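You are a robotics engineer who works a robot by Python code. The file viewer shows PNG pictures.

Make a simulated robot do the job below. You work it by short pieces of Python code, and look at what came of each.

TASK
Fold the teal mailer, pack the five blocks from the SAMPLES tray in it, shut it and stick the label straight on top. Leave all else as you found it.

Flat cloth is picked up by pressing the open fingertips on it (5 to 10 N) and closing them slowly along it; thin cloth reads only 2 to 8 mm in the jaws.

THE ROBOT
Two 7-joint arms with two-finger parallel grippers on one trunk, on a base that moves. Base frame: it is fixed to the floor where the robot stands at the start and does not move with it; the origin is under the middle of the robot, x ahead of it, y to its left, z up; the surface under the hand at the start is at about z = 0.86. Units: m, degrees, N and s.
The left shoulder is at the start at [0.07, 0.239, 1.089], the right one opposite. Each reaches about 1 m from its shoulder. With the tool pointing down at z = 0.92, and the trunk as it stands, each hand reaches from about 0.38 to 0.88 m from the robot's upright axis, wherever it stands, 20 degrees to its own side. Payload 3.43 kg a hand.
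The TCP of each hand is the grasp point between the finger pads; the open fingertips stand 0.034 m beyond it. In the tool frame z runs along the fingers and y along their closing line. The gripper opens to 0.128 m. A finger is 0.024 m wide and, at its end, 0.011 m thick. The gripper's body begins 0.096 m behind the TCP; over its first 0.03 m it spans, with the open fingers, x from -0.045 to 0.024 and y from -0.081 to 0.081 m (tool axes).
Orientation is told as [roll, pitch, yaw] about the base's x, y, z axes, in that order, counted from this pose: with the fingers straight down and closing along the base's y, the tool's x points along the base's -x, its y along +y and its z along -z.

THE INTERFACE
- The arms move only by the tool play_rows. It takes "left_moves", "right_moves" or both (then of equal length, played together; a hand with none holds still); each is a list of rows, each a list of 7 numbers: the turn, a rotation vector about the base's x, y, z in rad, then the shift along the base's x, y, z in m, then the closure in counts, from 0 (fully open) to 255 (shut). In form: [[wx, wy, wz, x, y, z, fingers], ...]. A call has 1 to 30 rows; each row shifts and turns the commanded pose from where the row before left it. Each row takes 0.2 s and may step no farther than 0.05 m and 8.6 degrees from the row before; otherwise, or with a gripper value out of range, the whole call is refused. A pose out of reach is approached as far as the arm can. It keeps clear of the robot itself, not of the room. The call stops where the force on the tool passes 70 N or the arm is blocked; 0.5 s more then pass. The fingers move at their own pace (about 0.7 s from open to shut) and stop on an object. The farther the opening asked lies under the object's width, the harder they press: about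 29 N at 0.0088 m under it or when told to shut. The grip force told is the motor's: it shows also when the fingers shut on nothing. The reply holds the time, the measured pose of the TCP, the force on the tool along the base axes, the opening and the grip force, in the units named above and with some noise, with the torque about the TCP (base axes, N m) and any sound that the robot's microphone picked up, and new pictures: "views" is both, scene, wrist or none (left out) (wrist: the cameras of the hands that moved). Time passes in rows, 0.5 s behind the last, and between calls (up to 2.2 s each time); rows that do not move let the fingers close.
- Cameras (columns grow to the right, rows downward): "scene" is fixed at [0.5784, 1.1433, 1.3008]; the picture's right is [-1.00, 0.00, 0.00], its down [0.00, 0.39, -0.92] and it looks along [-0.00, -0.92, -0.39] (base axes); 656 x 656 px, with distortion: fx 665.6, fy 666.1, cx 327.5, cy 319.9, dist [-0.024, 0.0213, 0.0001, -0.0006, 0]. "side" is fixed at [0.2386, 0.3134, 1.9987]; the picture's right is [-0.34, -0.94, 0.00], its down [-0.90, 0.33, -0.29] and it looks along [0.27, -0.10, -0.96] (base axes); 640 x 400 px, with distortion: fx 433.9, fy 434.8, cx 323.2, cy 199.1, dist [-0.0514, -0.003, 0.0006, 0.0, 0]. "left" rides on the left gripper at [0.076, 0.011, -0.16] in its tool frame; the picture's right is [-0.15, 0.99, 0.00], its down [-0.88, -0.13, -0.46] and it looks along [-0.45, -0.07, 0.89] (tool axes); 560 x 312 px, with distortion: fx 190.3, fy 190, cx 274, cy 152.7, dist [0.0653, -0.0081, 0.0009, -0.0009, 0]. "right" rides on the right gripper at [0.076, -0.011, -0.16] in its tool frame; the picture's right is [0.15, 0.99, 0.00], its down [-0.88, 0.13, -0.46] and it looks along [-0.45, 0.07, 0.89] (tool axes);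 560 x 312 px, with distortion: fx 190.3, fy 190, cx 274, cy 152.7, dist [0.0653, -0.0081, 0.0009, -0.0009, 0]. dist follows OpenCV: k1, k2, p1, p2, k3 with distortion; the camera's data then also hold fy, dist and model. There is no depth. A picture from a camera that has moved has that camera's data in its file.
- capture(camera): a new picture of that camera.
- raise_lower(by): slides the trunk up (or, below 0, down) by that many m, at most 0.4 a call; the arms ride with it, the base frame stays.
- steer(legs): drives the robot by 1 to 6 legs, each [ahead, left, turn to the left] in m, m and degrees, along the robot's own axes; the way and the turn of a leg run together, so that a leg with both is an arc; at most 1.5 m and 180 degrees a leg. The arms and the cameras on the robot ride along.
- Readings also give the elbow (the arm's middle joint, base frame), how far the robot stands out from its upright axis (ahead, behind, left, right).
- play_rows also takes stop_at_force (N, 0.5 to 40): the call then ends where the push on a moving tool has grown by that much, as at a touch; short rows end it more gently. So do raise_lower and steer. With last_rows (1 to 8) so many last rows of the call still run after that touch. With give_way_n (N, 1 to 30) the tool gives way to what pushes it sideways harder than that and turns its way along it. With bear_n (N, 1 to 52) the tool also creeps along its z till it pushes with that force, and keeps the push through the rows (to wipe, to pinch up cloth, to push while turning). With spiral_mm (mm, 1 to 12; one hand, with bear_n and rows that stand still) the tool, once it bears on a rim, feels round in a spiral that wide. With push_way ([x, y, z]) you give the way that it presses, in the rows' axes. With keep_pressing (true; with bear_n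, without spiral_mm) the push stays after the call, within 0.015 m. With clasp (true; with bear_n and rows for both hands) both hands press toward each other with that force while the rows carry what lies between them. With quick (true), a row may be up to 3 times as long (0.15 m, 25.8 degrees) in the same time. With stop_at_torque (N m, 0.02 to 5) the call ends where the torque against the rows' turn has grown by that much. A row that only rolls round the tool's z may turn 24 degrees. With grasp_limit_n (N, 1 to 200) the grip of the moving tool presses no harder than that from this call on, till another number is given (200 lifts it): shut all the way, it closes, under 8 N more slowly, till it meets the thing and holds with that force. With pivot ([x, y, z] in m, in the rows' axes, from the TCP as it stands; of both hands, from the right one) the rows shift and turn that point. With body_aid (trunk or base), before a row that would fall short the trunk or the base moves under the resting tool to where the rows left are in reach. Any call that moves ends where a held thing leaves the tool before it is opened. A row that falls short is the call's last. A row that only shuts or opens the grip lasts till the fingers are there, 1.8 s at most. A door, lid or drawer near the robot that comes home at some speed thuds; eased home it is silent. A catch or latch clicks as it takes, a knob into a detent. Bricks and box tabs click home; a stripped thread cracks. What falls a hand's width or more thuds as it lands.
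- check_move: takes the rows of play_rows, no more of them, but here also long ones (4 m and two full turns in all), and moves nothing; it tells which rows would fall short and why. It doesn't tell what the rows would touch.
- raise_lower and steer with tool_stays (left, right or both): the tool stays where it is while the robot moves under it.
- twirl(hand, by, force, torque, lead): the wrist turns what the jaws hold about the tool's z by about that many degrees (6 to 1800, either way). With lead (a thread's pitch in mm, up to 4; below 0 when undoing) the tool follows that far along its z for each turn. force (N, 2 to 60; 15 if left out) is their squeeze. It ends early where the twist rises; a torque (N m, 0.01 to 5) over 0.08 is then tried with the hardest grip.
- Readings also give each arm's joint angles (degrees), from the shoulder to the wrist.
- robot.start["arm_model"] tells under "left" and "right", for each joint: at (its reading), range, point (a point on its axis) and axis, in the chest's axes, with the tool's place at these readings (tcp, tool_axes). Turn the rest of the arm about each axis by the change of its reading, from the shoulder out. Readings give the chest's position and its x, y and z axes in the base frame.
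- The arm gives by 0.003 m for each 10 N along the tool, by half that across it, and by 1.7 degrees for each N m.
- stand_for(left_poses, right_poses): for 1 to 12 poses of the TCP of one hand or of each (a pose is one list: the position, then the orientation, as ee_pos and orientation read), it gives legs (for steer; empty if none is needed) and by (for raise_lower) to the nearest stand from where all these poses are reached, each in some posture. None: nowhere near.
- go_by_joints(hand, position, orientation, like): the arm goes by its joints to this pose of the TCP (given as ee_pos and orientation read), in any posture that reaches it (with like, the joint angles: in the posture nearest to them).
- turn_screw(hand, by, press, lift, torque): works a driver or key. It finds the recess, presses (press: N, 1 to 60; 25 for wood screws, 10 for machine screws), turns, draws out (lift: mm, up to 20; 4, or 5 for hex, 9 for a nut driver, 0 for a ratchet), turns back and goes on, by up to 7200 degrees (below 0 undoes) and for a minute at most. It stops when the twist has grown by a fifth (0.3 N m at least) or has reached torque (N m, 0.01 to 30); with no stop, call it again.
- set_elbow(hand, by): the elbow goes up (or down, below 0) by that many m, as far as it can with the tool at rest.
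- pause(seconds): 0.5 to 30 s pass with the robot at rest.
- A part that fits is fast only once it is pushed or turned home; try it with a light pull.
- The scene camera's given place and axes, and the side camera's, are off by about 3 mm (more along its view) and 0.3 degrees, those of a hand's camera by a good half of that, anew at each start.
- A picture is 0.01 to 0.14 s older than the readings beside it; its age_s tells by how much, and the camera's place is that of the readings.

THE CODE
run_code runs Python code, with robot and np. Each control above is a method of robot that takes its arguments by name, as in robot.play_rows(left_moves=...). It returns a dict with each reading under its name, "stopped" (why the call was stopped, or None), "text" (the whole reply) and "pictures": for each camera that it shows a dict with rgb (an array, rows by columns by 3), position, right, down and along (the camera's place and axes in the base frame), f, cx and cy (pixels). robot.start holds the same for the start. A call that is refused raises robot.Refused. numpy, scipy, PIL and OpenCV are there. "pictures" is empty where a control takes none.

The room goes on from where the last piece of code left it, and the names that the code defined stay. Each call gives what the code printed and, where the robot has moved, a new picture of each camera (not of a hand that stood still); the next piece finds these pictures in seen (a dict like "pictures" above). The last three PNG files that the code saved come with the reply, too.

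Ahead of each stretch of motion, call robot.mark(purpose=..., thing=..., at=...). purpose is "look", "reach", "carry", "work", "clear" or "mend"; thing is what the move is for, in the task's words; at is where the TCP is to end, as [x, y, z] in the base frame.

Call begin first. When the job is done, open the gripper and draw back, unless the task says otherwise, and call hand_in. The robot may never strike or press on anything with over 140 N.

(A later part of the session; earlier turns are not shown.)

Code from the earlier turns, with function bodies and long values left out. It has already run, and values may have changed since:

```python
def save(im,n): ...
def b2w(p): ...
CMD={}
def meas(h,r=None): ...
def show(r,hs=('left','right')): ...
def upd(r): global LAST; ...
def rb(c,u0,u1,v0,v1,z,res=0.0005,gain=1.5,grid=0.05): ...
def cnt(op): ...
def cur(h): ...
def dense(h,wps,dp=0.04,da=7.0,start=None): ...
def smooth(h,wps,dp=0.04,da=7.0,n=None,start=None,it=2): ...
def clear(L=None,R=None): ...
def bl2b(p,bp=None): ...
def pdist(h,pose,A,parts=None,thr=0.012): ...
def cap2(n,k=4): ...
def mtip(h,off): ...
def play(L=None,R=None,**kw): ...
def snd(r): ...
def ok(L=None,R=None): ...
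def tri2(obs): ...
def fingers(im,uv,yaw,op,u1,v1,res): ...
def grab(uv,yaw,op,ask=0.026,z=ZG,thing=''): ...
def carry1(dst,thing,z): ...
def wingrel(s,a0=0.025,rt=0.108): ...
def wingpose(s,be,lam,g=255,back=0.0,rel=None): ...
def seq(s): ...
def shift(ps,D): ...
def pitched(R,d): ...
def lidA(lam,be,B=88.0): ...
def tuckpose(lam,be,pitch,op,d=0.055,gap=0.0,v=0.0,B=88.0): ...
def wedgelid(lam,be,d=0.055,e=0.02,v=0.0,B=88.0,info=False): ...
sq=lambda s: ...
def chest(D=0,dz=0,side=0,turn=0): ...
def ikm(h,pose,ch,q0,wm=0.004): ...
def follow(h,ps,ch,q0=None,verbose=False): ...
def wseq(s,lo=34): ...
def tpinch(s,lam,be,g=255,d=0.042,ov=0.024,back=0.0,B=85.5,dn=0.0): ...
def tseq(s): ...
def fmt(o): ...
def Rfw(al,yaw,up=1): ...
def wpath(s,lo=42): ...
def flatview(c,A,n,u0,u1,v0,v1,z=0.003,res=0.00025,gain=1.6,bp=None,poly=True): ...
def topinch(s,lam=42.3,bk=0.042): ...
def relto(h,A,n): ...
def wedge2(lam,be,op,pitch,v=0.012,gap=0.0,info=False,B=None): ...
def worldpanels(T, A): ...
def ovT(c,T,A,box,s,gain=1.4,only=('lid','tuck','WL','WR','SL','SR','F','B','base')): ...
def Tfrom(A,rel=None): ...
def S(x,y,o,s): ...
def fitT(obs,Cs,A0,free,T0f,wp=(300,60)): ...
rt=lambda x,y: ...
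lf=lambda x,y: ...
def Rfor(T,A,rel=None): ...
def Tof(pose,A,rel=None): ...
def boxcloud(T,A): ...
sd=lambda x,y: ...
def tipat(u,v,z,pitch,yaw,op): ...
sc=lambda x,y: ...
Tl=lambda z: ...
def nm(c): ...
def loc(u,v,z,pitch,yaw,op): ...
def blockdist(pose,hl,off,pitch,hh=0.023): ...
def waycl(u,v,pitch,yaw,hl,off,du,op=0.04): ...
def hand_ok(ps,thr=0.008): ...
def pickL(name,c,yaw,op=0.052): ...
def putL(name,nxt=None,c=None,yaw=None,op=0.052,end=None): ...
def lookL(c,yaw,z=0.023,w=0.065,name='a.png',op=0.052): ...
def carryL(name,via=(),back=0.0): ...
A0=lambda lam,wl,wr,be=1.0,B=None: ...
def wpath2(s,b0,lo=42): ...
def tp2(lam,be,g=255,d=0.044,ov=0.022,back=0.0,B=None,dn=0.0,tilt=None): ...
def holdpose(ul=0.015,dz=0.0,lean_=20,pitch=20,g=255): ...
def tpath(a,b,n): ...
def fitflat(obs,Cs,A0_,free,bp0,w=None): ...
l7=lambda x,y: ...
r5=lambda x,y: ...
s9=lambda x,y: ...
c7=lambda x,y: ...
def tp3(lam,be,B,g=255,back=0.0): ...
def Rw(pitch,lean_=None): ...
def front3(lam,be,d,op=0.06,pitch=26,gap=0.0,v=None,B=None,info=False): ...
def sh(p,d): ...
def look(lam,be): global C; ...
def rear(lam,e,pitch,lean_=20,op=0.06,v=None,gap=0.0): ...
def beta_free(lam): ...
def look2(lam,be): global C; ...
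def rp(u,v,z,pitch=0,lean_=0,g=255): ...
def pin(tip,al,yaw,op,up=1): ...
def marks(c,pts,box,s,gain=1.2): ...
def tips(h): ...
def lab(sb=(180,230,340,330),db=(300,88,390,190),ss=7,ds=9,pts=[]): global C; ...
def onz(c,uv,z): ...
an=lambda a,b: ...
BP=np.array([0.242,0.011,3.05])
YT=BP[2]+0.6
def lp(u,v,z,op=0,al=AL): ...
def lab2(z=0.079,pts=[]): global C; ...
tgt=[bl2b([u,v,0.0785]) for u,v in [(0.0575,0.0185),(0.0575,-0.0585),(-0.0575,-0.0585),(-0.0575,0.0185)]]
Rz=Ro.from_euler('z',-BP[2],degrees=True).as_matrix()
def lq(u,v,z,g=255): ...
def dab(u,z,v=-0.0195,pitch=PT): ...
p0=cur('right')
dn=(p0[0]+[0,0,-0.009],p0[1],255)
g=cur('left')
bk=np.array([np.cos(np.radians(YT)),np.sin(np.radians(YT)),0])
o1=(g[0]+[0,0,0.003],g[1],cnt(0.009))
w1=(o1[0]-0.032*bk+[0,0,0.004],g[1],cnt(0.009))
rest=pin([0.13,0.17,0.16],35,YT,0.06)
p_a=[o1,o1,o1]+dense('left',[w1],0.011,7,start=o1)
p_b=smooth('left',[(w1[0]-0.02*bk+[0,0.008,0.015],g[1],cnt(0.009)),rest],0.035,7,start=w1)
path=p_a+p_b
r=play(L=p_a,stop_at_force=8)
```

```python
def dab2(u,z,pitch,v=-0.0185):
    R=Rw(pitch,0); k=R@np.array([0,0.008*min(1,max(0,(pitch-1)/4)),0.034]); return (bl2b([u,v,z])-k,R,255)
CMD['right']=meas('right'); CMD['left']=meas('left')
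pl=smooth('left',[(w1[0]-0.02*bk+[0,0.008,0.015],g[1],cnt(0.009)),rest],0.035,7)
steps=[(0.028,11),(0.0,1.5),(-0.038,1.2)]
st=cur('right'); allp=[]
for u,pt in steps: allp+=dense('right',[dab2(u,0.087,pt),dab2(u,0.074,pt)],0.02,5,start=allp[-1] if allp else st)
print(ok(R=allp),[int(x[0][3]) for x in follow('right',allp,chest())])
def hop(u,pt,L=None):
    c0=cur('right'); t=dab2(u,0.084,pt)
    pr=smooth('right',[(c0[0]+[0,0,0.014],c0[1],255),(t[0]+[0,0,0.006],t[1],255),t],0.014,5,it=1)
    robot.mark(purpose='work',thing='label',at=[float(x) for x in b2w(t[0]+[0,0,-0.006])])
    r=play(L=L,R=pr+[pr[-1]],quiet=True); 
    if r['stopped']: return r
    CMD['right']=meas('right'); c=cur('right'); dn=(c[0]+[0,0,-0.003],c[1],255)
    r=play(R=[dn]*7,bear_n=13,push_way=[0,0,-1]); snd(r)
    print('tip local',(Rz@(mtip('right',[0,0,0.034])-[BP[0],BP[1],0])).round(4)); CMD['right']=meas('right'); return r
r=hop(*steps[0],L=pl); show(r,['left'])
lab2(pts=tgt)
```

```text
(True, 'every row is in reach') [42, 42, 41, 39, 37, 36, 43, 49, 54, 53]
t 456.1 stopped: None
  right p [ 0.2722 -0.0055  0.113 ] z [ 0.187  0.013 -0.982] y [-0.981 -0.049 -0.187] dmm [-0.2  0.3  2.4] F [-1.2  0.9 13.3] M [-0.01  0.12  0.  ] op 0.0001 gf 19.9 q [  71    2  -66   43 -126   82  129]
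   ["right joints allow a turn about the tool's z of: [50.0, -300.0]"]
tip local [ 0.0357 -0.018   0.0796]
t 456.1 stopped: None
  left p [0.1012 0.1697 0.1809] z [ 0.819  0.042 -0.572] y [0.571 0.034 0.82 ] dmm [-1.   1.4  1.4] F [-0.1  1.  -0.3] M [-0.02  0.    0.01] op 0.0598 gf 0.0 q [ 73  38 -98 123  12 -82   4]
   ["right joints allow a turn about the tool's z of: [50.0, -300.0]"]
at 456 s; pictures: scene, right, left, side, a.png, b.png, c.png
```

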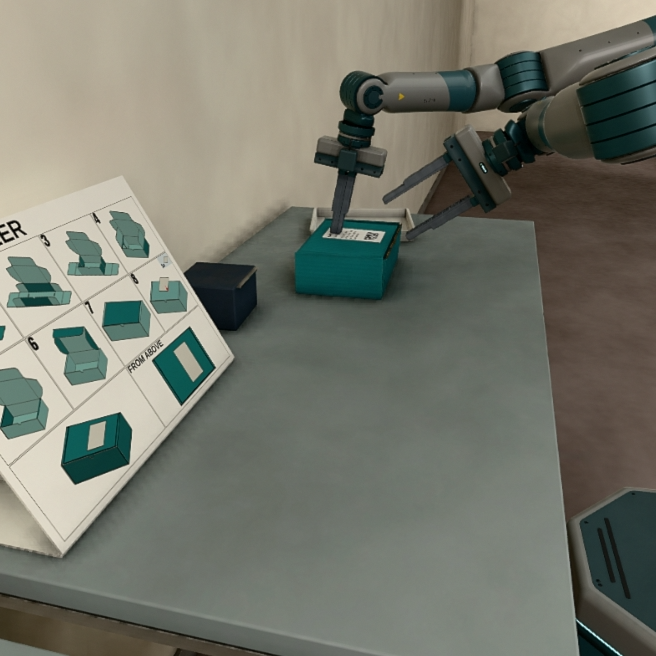

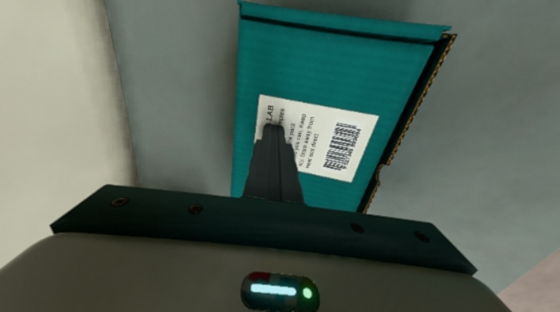

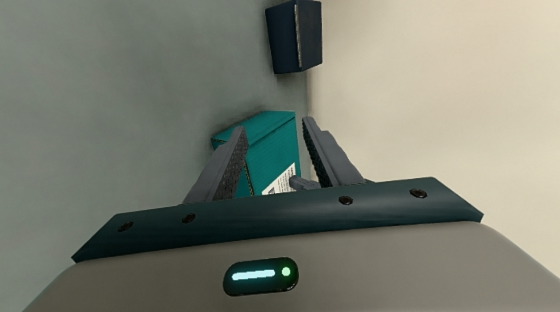

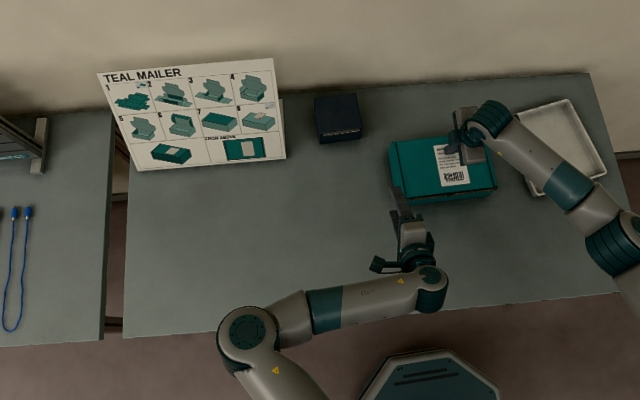

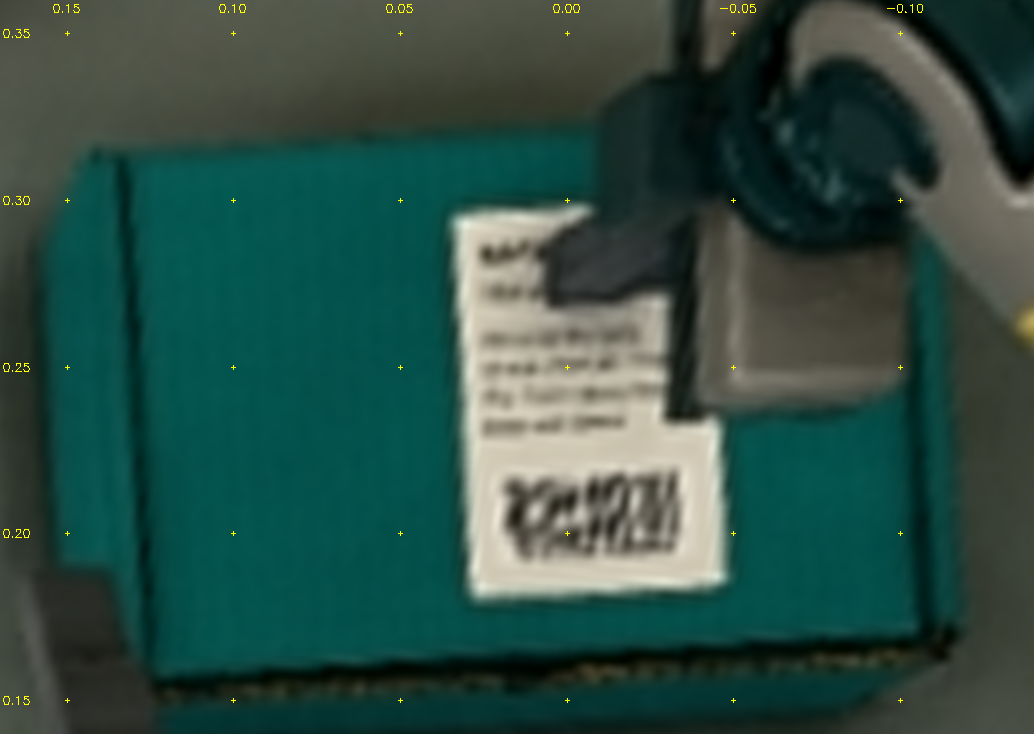

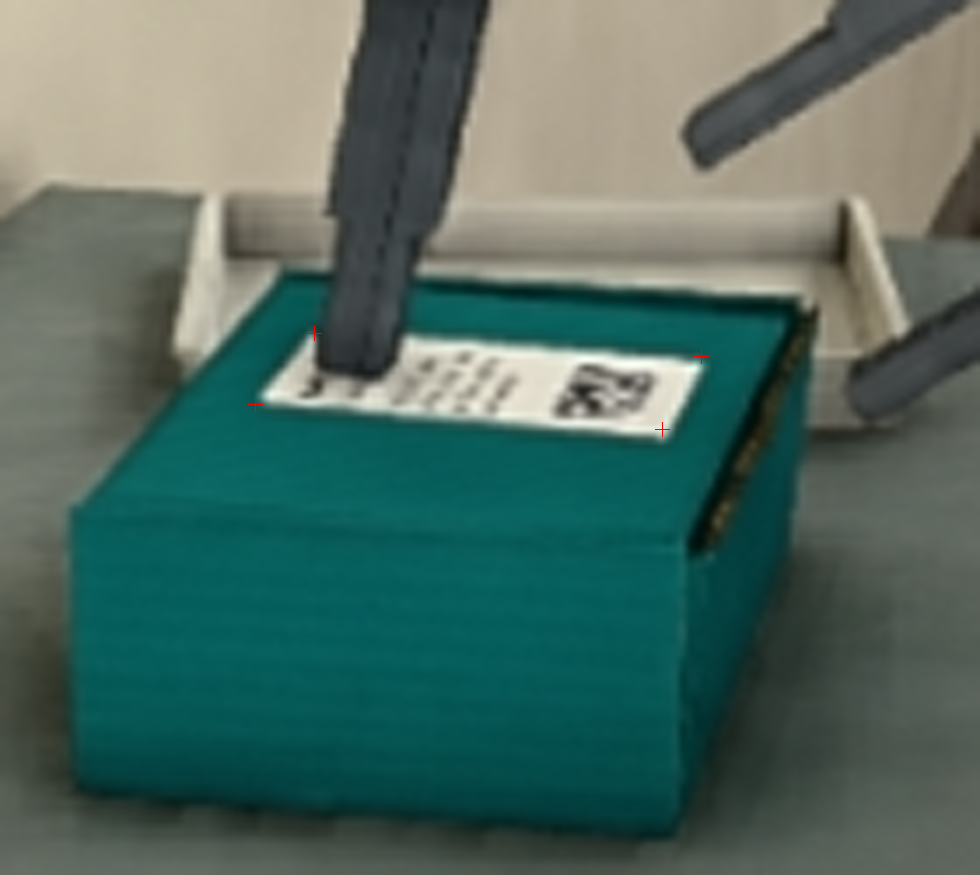

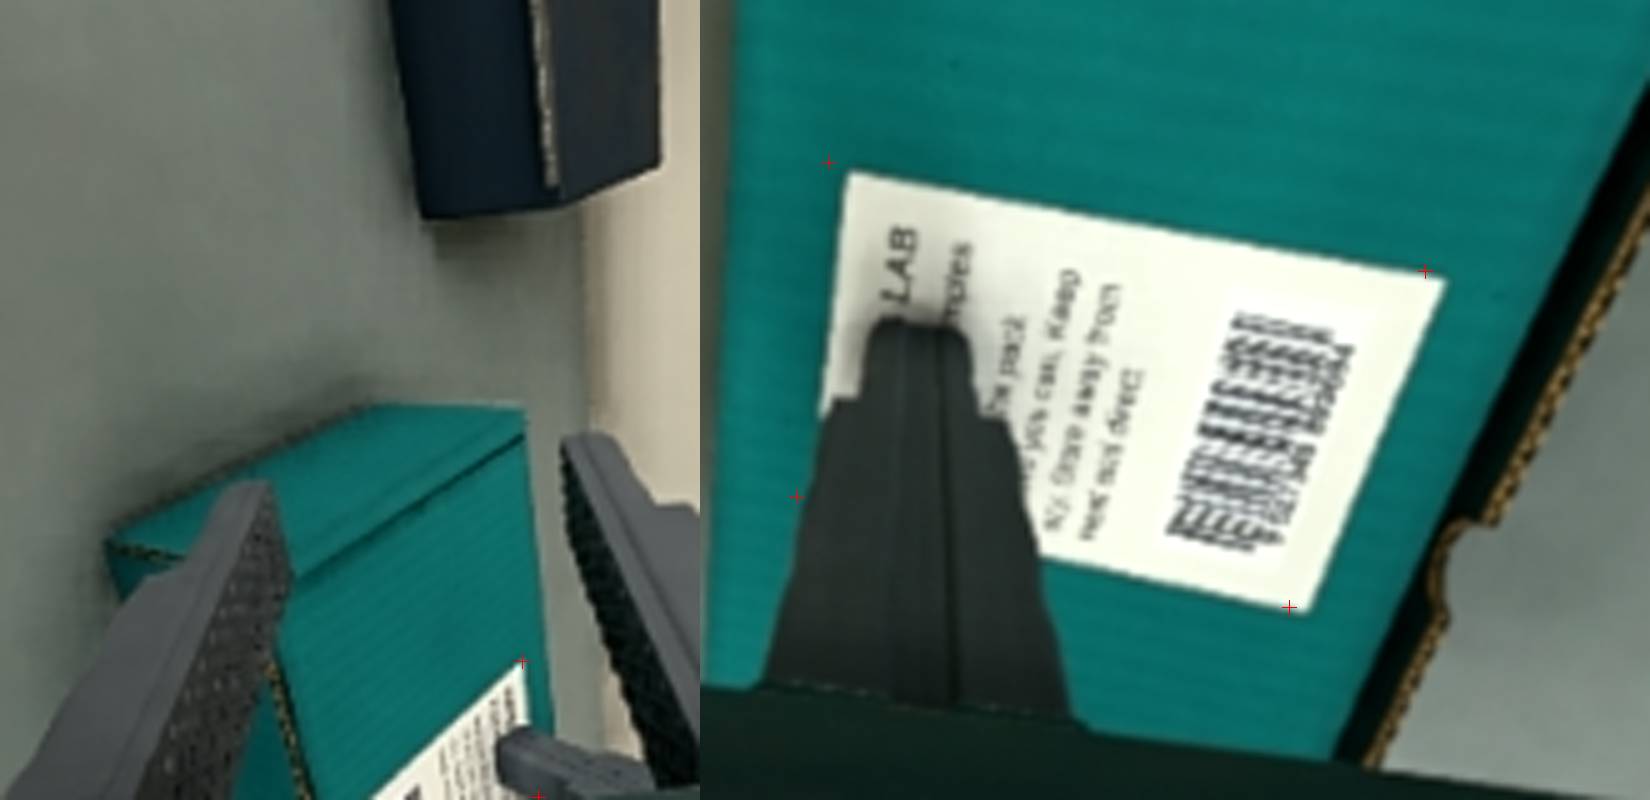

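```python
r=hop(-0.002,1.5)
if not r['stopped']: r=hop(-0.041,1.2)
lab2(pts=tgt)
```

```text
t 459.1 stopped: None
  right p [ 0.2413 -0.0083  0.1112] z [ 0.03 -0.   -1.  ] y [-0.998 -0.058 -0.03 ] dmm [-0.1 -0.1  3. ] F [-0.8 -0.9 12.8] M [ 0.06  0.05 -0.02] op 0.0001 gf 19.8 q [  71    0  -65   40 -122   89  126]
   ["right joints allow a turn about the tool's z of: [50.0, -300.0]"]
tip local [-0.0007 -0.0193  0.0772]
t 462.2 stopped: None
  right p [ 0.2007 -0.0122  0.1102] z [ 0.023  0.001 -1.   ] y [-0.998 -0.054 -0.023] dmm [-2.9 -1.   1.4] F [-0.4 -2.9 12.5] M [-0.1  -0.02  0.  ] op 0.0001 gf 19.3 q [  68    6  -66   57 -121   94  136]
   ["right joints allow a turn about the tool's z of: [40.0, -310.0]"]
tip local [-0.0417 -0.021   0.0762]
at 462 s; pictures: scene, right, side, a.png, b.png, c.png
```

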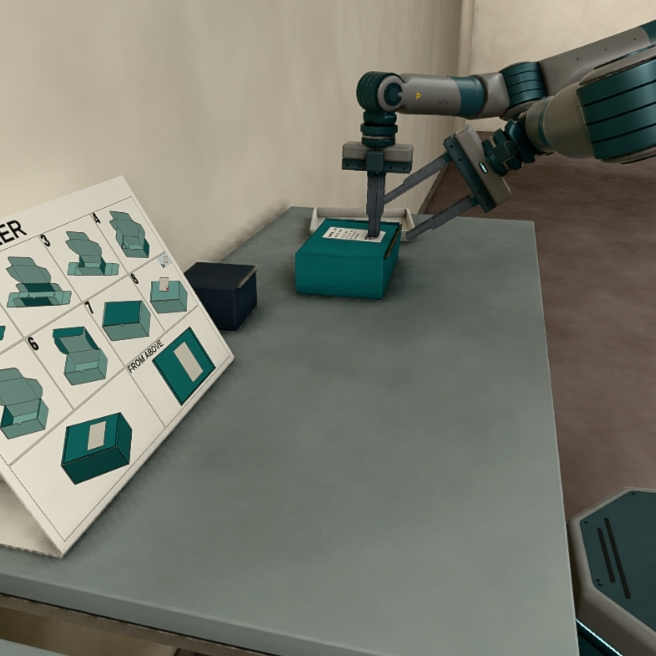

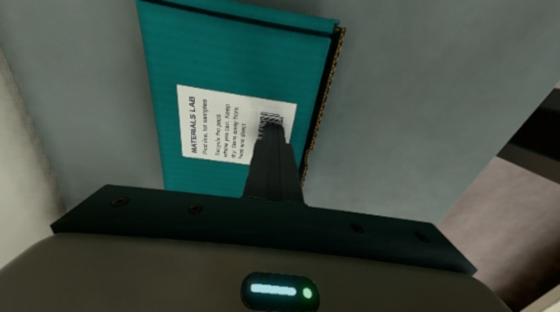

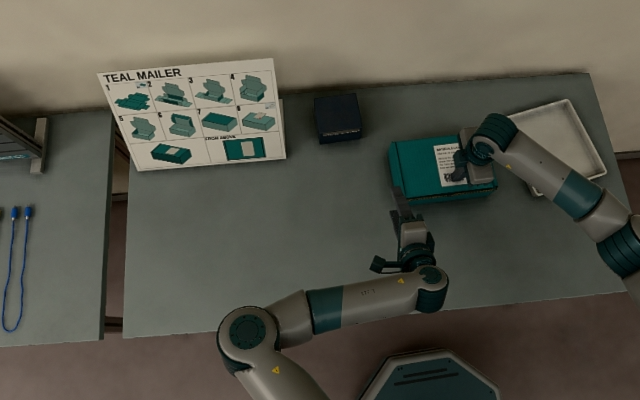

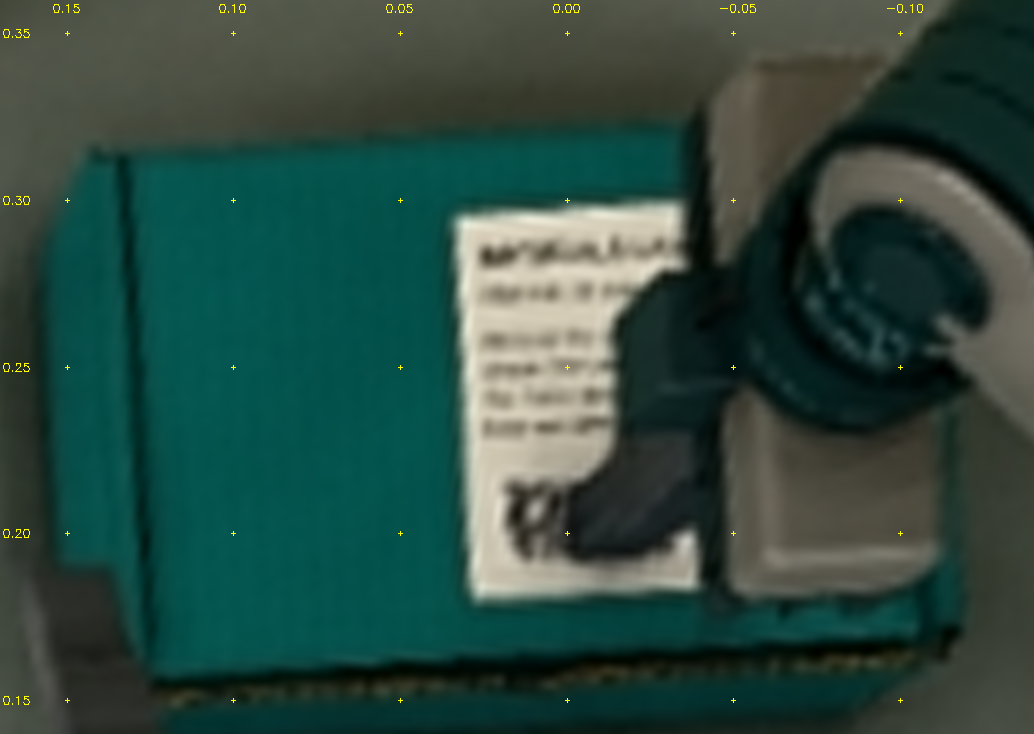

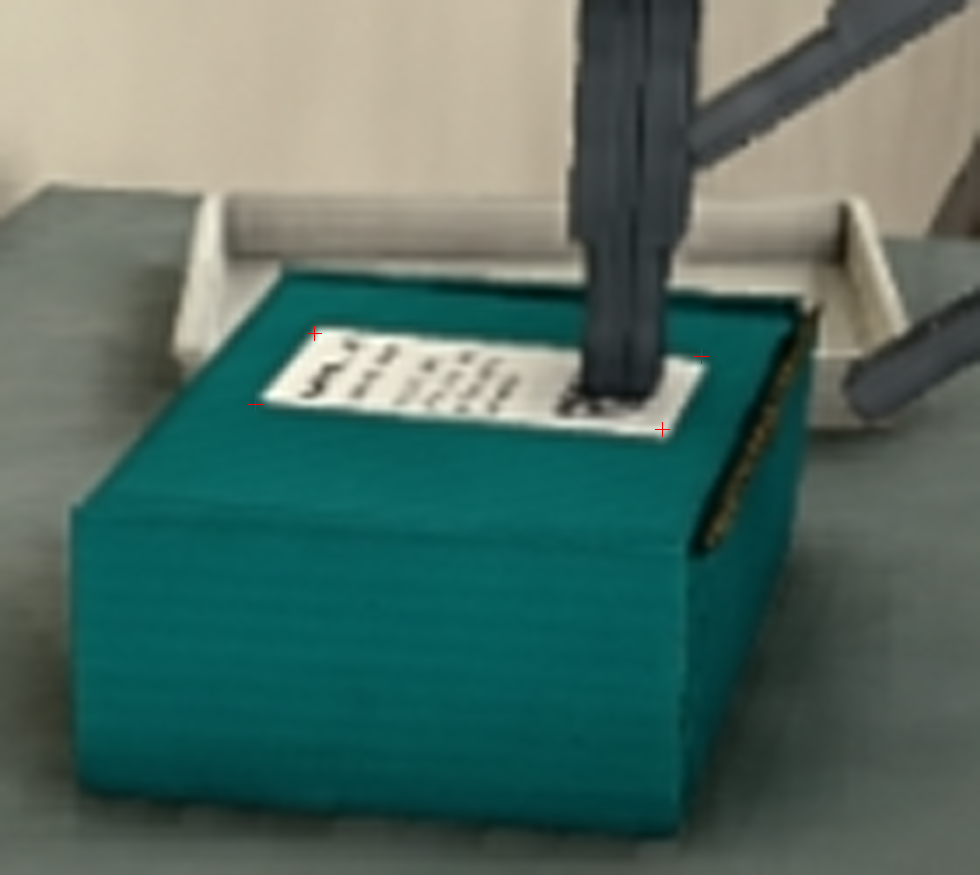

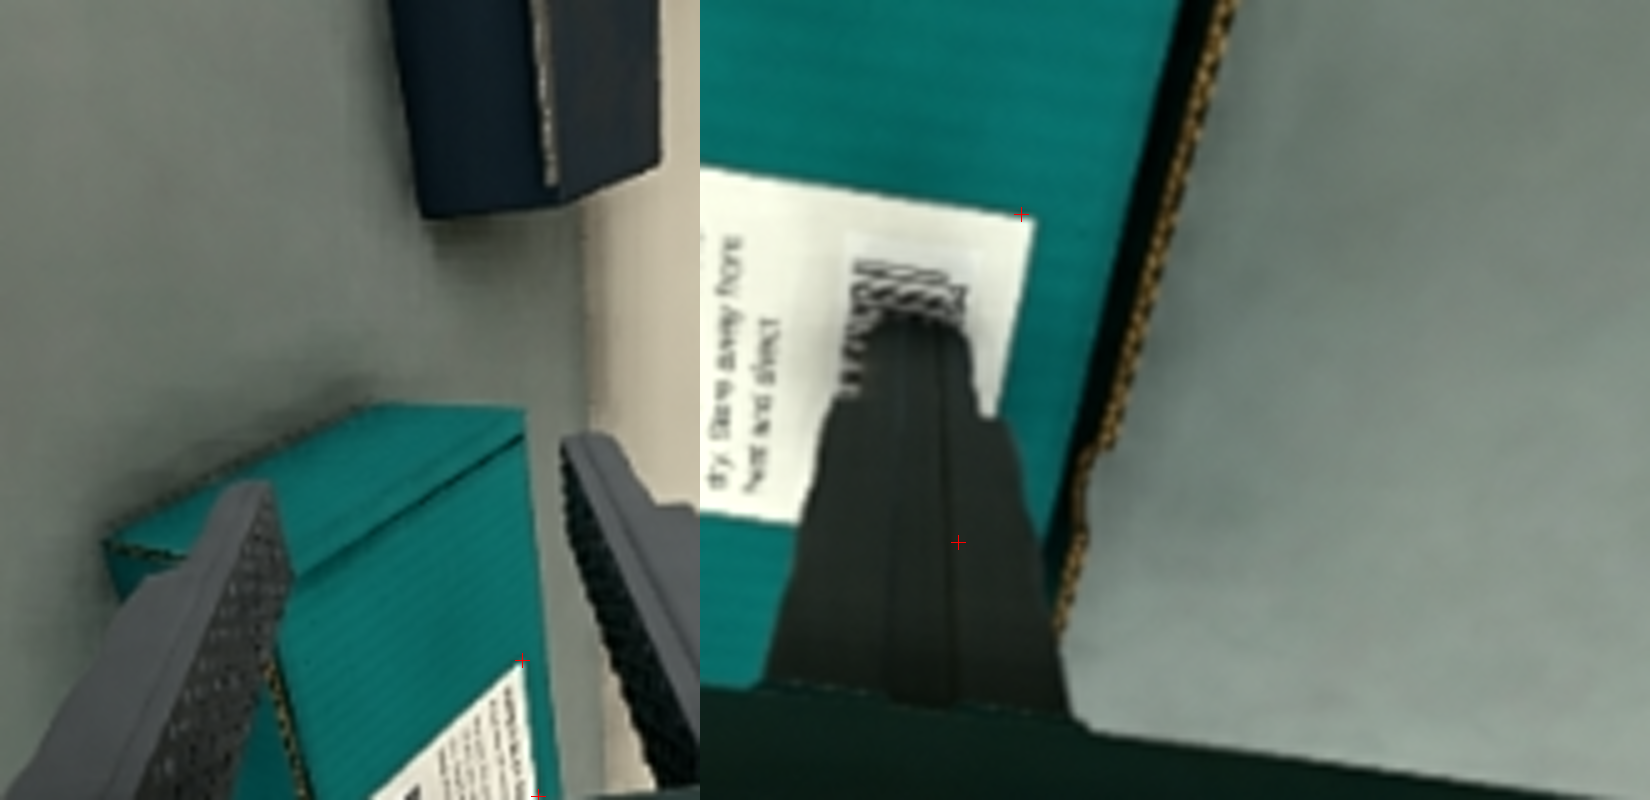

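```python
def corner(v,z,op=0.066):
    R=Rw(1.3,0); return (bl2b([-0.002,v,z])-0.034*R[:,2],R,cnt(op))
tst=dense('right',[corner(0.004,0.09),corner(0.004,0.073),corner(-0.043,0.09),corner(-0.043,0.073)],0.02,5)
print(ok(R=tst),[int(x[0][3]) for x in follow('right',tst,chest())]); clear(R=tst)
assert ok(R=tst)[0]
for v in (0.004,-0.043):
    c0=cur('right'); t=corner(v,0.084)
    pr=smooth('right',[(c0[0]+[0,0,0.014],c0[1],c0[2]),(t[0]+[0,0,0.006],t[1],t[2]),t],0.014,5,it=1)
    robot.mark(purpose='work',thing='label',at=[float(x) for x in b2w(t[0]+[0,0,-0.007])])
    r=play(R=pr+[pr[-1]],quiet=True)
    if r['stopped']: break
    CMD['right']=meas('right'); c=cur('right'); dn=(c[0]+[0,0,-0.003],c[1],c[2])
    r=play(R=[dn]*7,bear_n=18,push_way=[0,0,-1]); snd(r)
    print('tip local',(Rz@(mtip('right',[0,0,0.034])-[BP[0],BP[1],0])).round(4)); CMD['right']=meas('right')
    if r['stopped']: break
lab2(pts=[])
```

```text
(True, 'every row is in reach') [49, 42, 33, 31, 35, 39, 42, 40]
hand-hand (0.1039, 'tip+') row 3 lowest body {'left': np.float64(0.168), 'right': np.float64(0.201)}
t 465.5 stopped: None
  right p [0.2415 0.0156 0.1129] z [ 0.031 -0.    -1.   ] y [-0.998 -0.054 -0.031] dmm [-0.2  1.3  4.3] F [-3.5 -2.2 18.6] M [-0.05 -0.12 -0.05] op 0.0658 gf 0.2 q [  73   -4  -66   34 -121   87  126]
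   ["right joints allow a turn about the tool's z of: [50.0, -290.0]"]
tip local [0.0008 0.0046 0.0789]
t 468.6 stopped: None
  right p [ 0.2414 -0.03    0.113 ] z [ 0.028  0.007 -1.   ] y [-0.998 -0.056 -0.028] dmm [0.2 0.1 2.7] F [-3.8  2.1 18. ] M [ 0.09 -0.49  0.15] op 0.0652 gf 0.0 q [  71    3  -66   43 -120   89  126]
   ["right joints allow a turn about the tool's z of: [50.0, -300.0]"]
tip local [-0.0019 -0.0407  0.079 ]
at 469 s; pictures: scene, right, side, a.png, b.png, c.png
```

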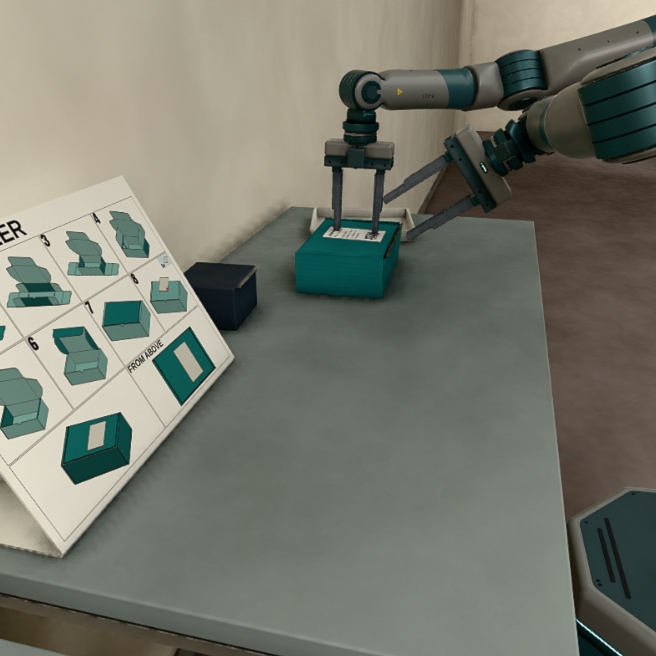

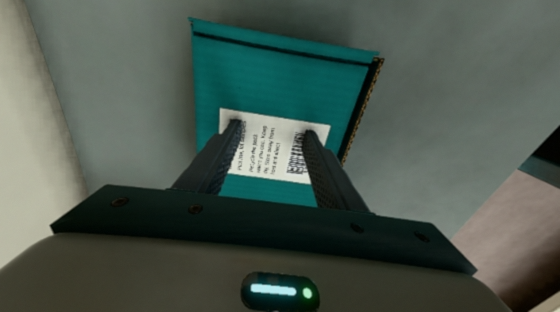

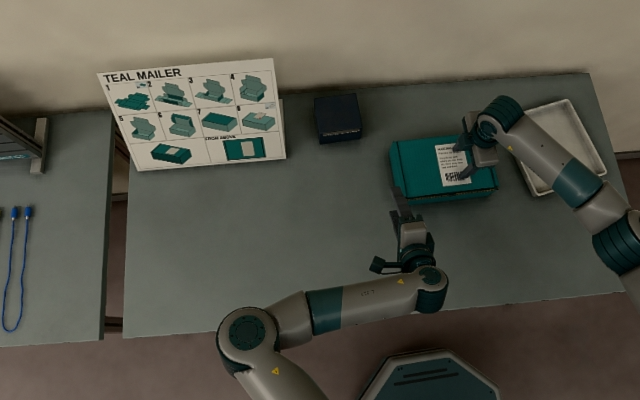

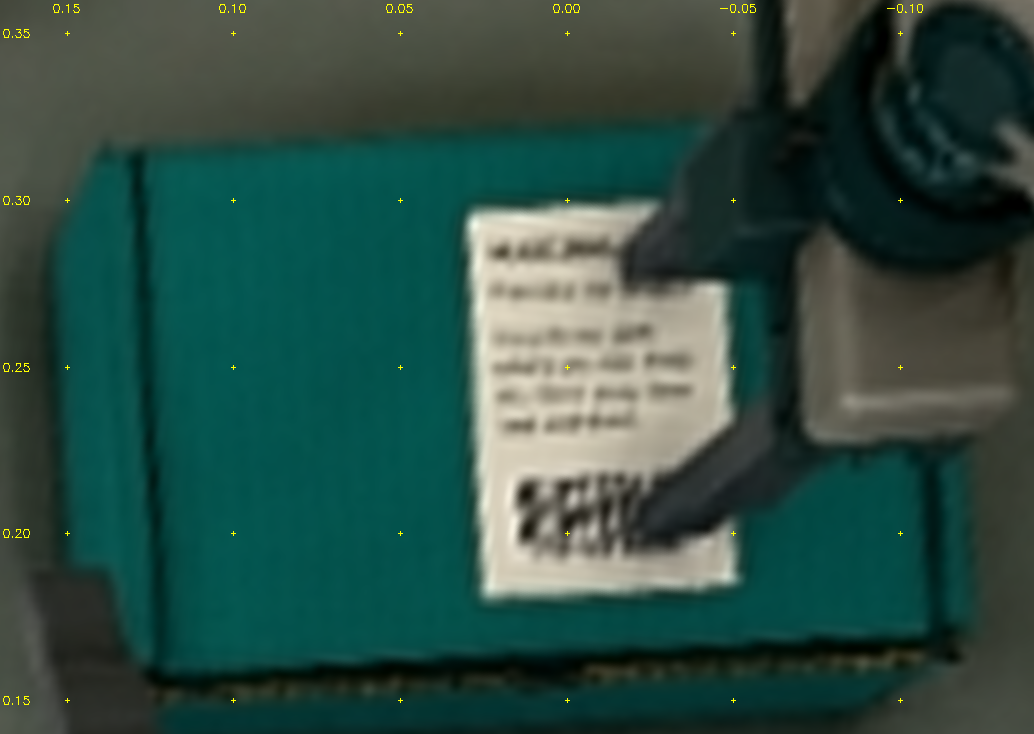

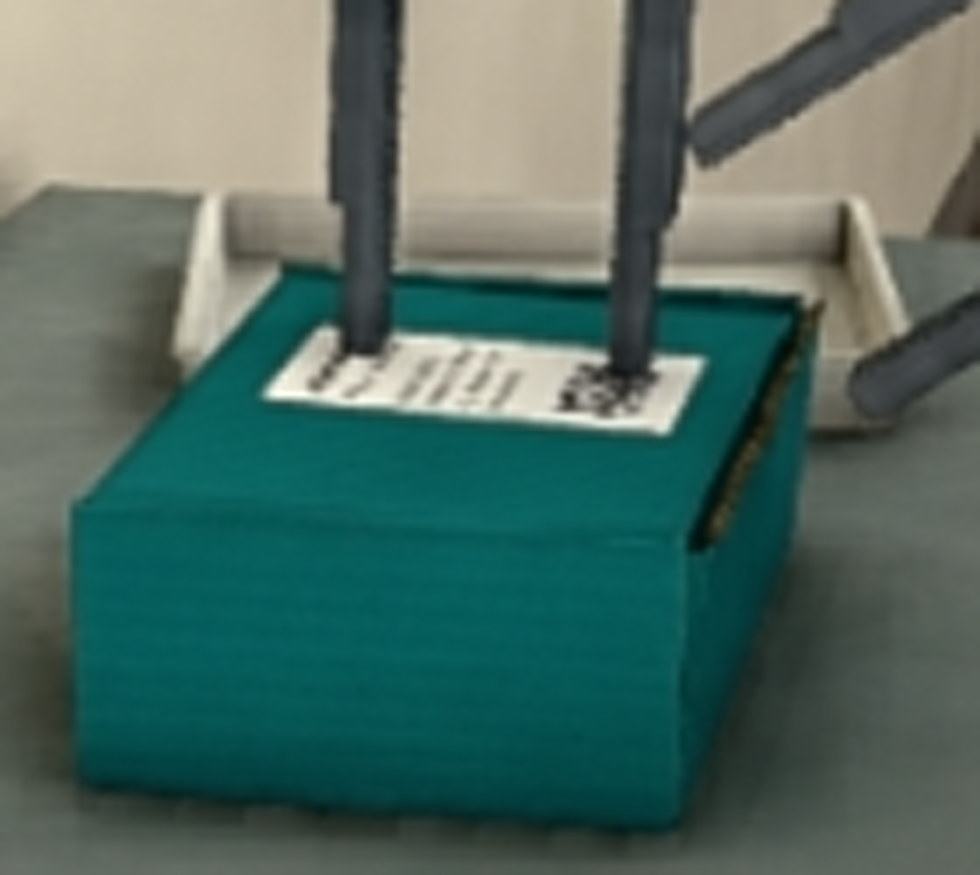

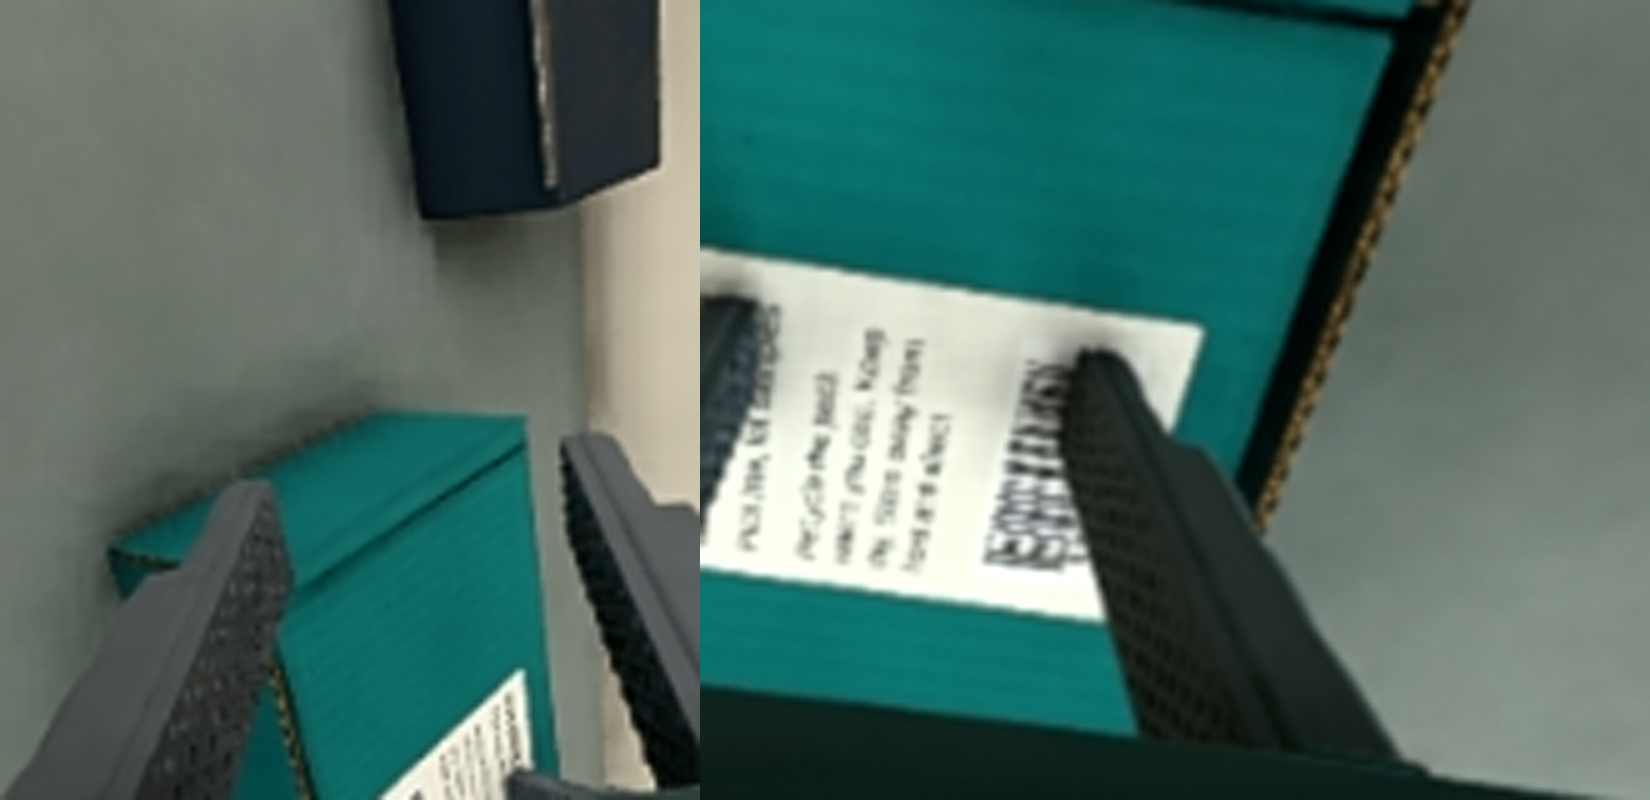

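```python
CMD['right']=meas('right'); CMD['left']=meas('left')
c0=cur('right'); Rr_=Rw(12,0)
endR=(np.array([0.15,-0.16,0.26]),Rr_,0)
pr=[(c0[0]+[0,0,0.012],c0[1],c0[2])]
pr+=smooth('right',[(c0[0]+[0,0,0.06],c0[1],c0[2]),endR],0.035,6,start=pr[0])
l0=cur('left'); endL=pin([0.11,0.22,0.23],42,YT,0.128)
pl=smooth('left',[endL],0.035,6,n=len(pr))
print(ok(L=pl,R=pr),fmt(follow('right',pr,chest())),fmt(follow('left',pl,chest()))); clear(L=pl,R=pr)
if ok(L=pl,R=pr)[0]:
    robot.mark(purpose='clear',thing='teal mailer',at=[float(x) for x in b2w(endR[0])])
    r=play(L=pl,R=pr); snd(r)
    C={n:cap2(n,6) for n in ['scene','side','left','right']}
    save(rb(C['side'],0.14,0.36,-0.14,0.17,0.078,res=0.0003,gain=1.4,grid=0.05),'a.png')
    save(marks(C['scene'],[],(285,195,425,305),7),'b.png')
```

```text
(True, 'every row is in reach') [(24, 6), (21, 6), (18, 6), (16, 6), (16, 6), (16, 6), (16, 6), (16, 6)] [(21, 4), (20, 4), (19, 4), (18, 4), (18, 4), (17, 4), (17, 4), (16, 4)]
hand-hand (0.1511, 'body') row 0 lowest body {'left': np.float64(0.181), 'right': np.float64(0.219)}
t 471.6 stopped: None
  left p [0.0848 0.2165 0.2542] z [ 0.738  0.049 -0.673] y [0.672 0.045 0.74 ] dmm [ 0.1 -1.9  1.4] F [ 0.1 -0.2 -0.1] M [ 0.01 -0.01 -0.01] op 0.1282 gf 0.0 q [ 82  46 -94 128  32 -82  -2]
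  right p [ 0.1487 -0.1625  0.2483] z [ 0.187  0.007 -0.982] y [-0.981 -0.048 -0.187] dmm [ -1.3  -2.5 -11.7] F [-0.6  0.7  0.6] M [-0.01  0.01  0.  ] op 0.1282 gf 0.1 q [  72   32  -63   96 -114  102  147]
   ["left joints allow a turn about the tool's z of: [210.0, -270.0]", "right joints allow a turn about the tool's z of: [30.0, -320.0]"]
at 472 s; pictures: scene, right, left, side, a.png, b.png
```

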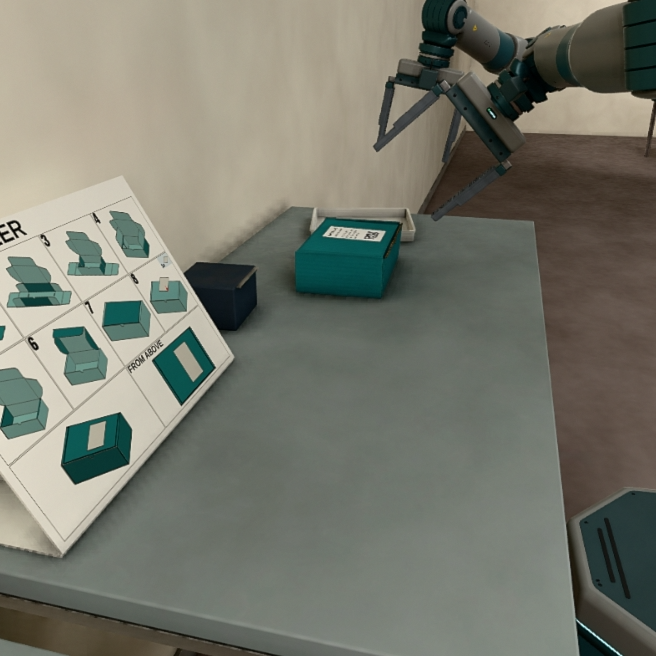

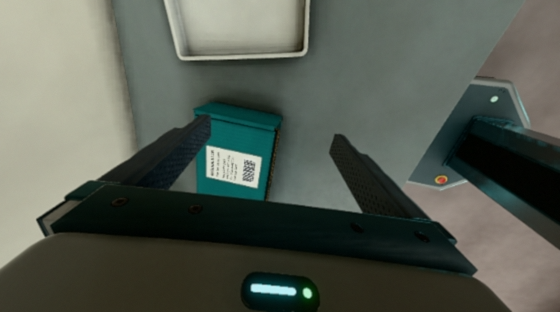

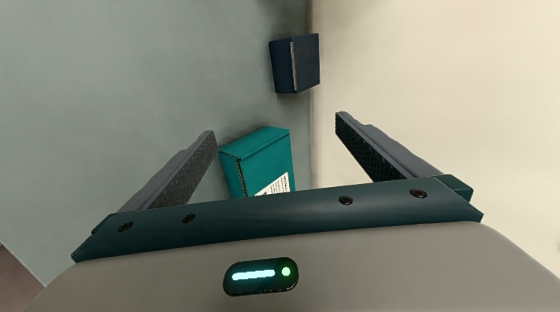

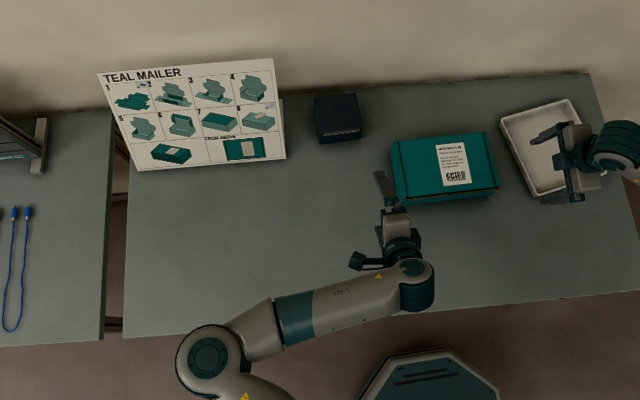

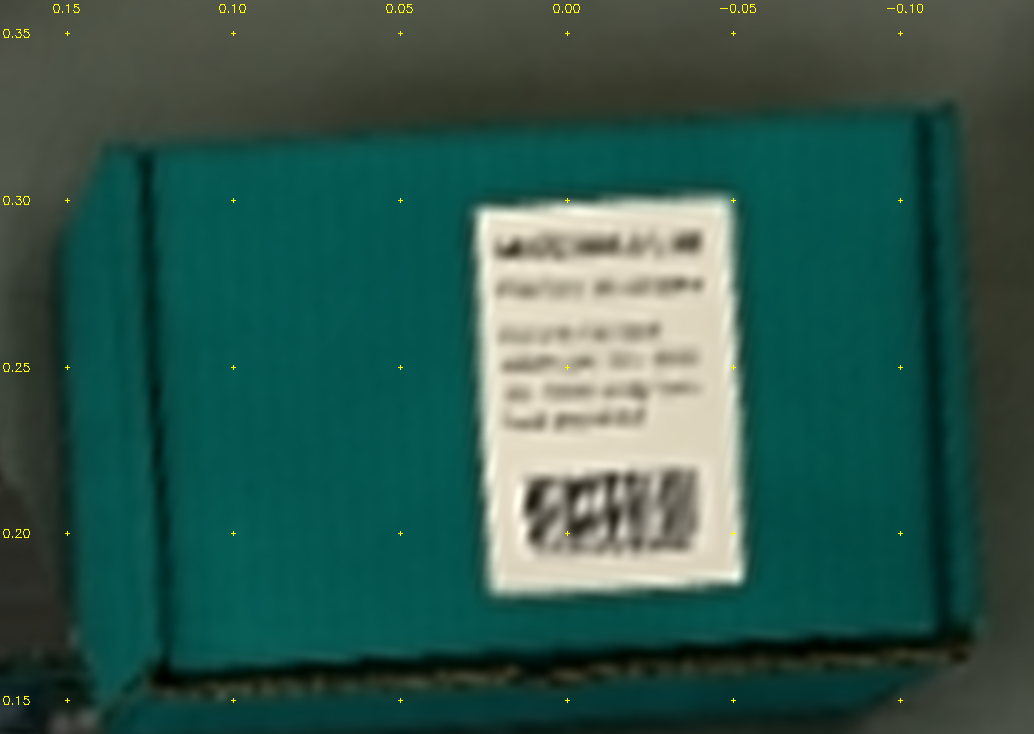

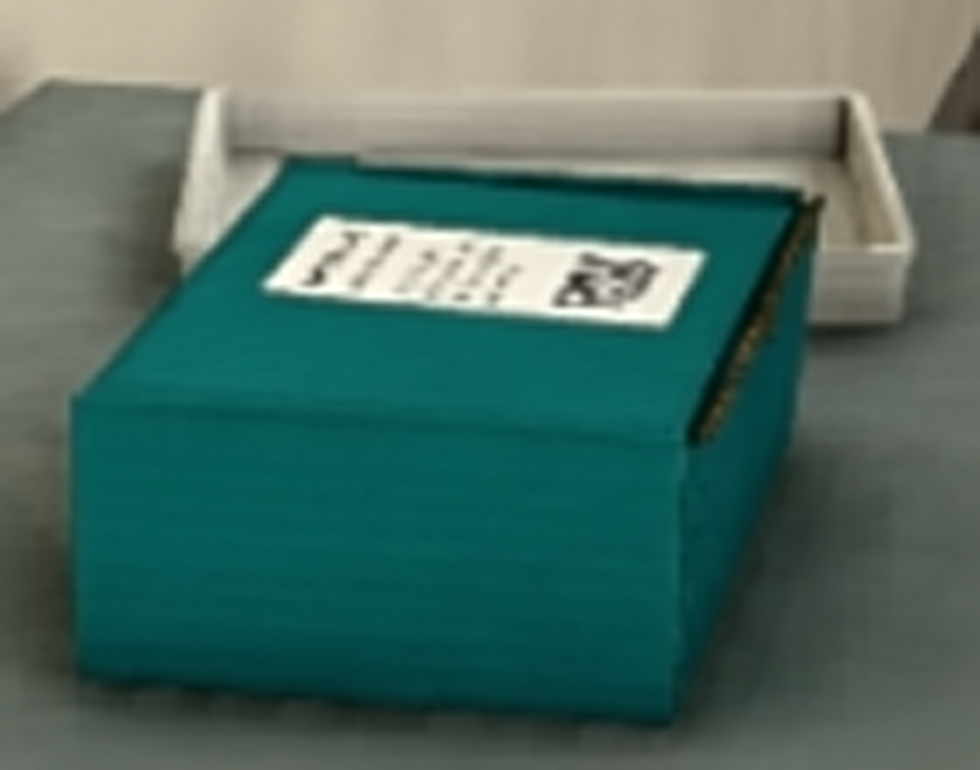

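```python
before=C['scene'].get('fl',C['scene']['rgb']).astype(float)
r=upd(robot.pause(seconds=5)); snd(r)
C2={n:cap2(n,6) for n in ['scene','side','right']}
after=C2['scene'].get('fl',C2['scene']['rgb']).astype(float)
print('box change',np.abs(after-before)[210:300,290:405].mean(),np.abs(after-before)[210:300,290:405].max())
s0=robot.start['pictures']
print(list(s0))
k='side' if 'side' in s0 else 'scene'
save(np.vstack([s0[k]['rgb'],C2[k]['rgb']]).astype(np.uint8) if k=='side' else np.hstack([s0[k]['rgb'],C2[k]['rgb']]).astype(np.uint8),'a.png')
save(marks(C2['right'],[],(180,85,300,210),8,1.6),'b.png')
save(marks(C2['scene'],[],(285,195,425,305),7,1.5),'c.png')
```

```text
box change 0.8004777241009124 15.999999999999993
['scene', 'right', 'left', 'side']
at 477 s; pictures: scene, side, a.png, b.png, c.png
```

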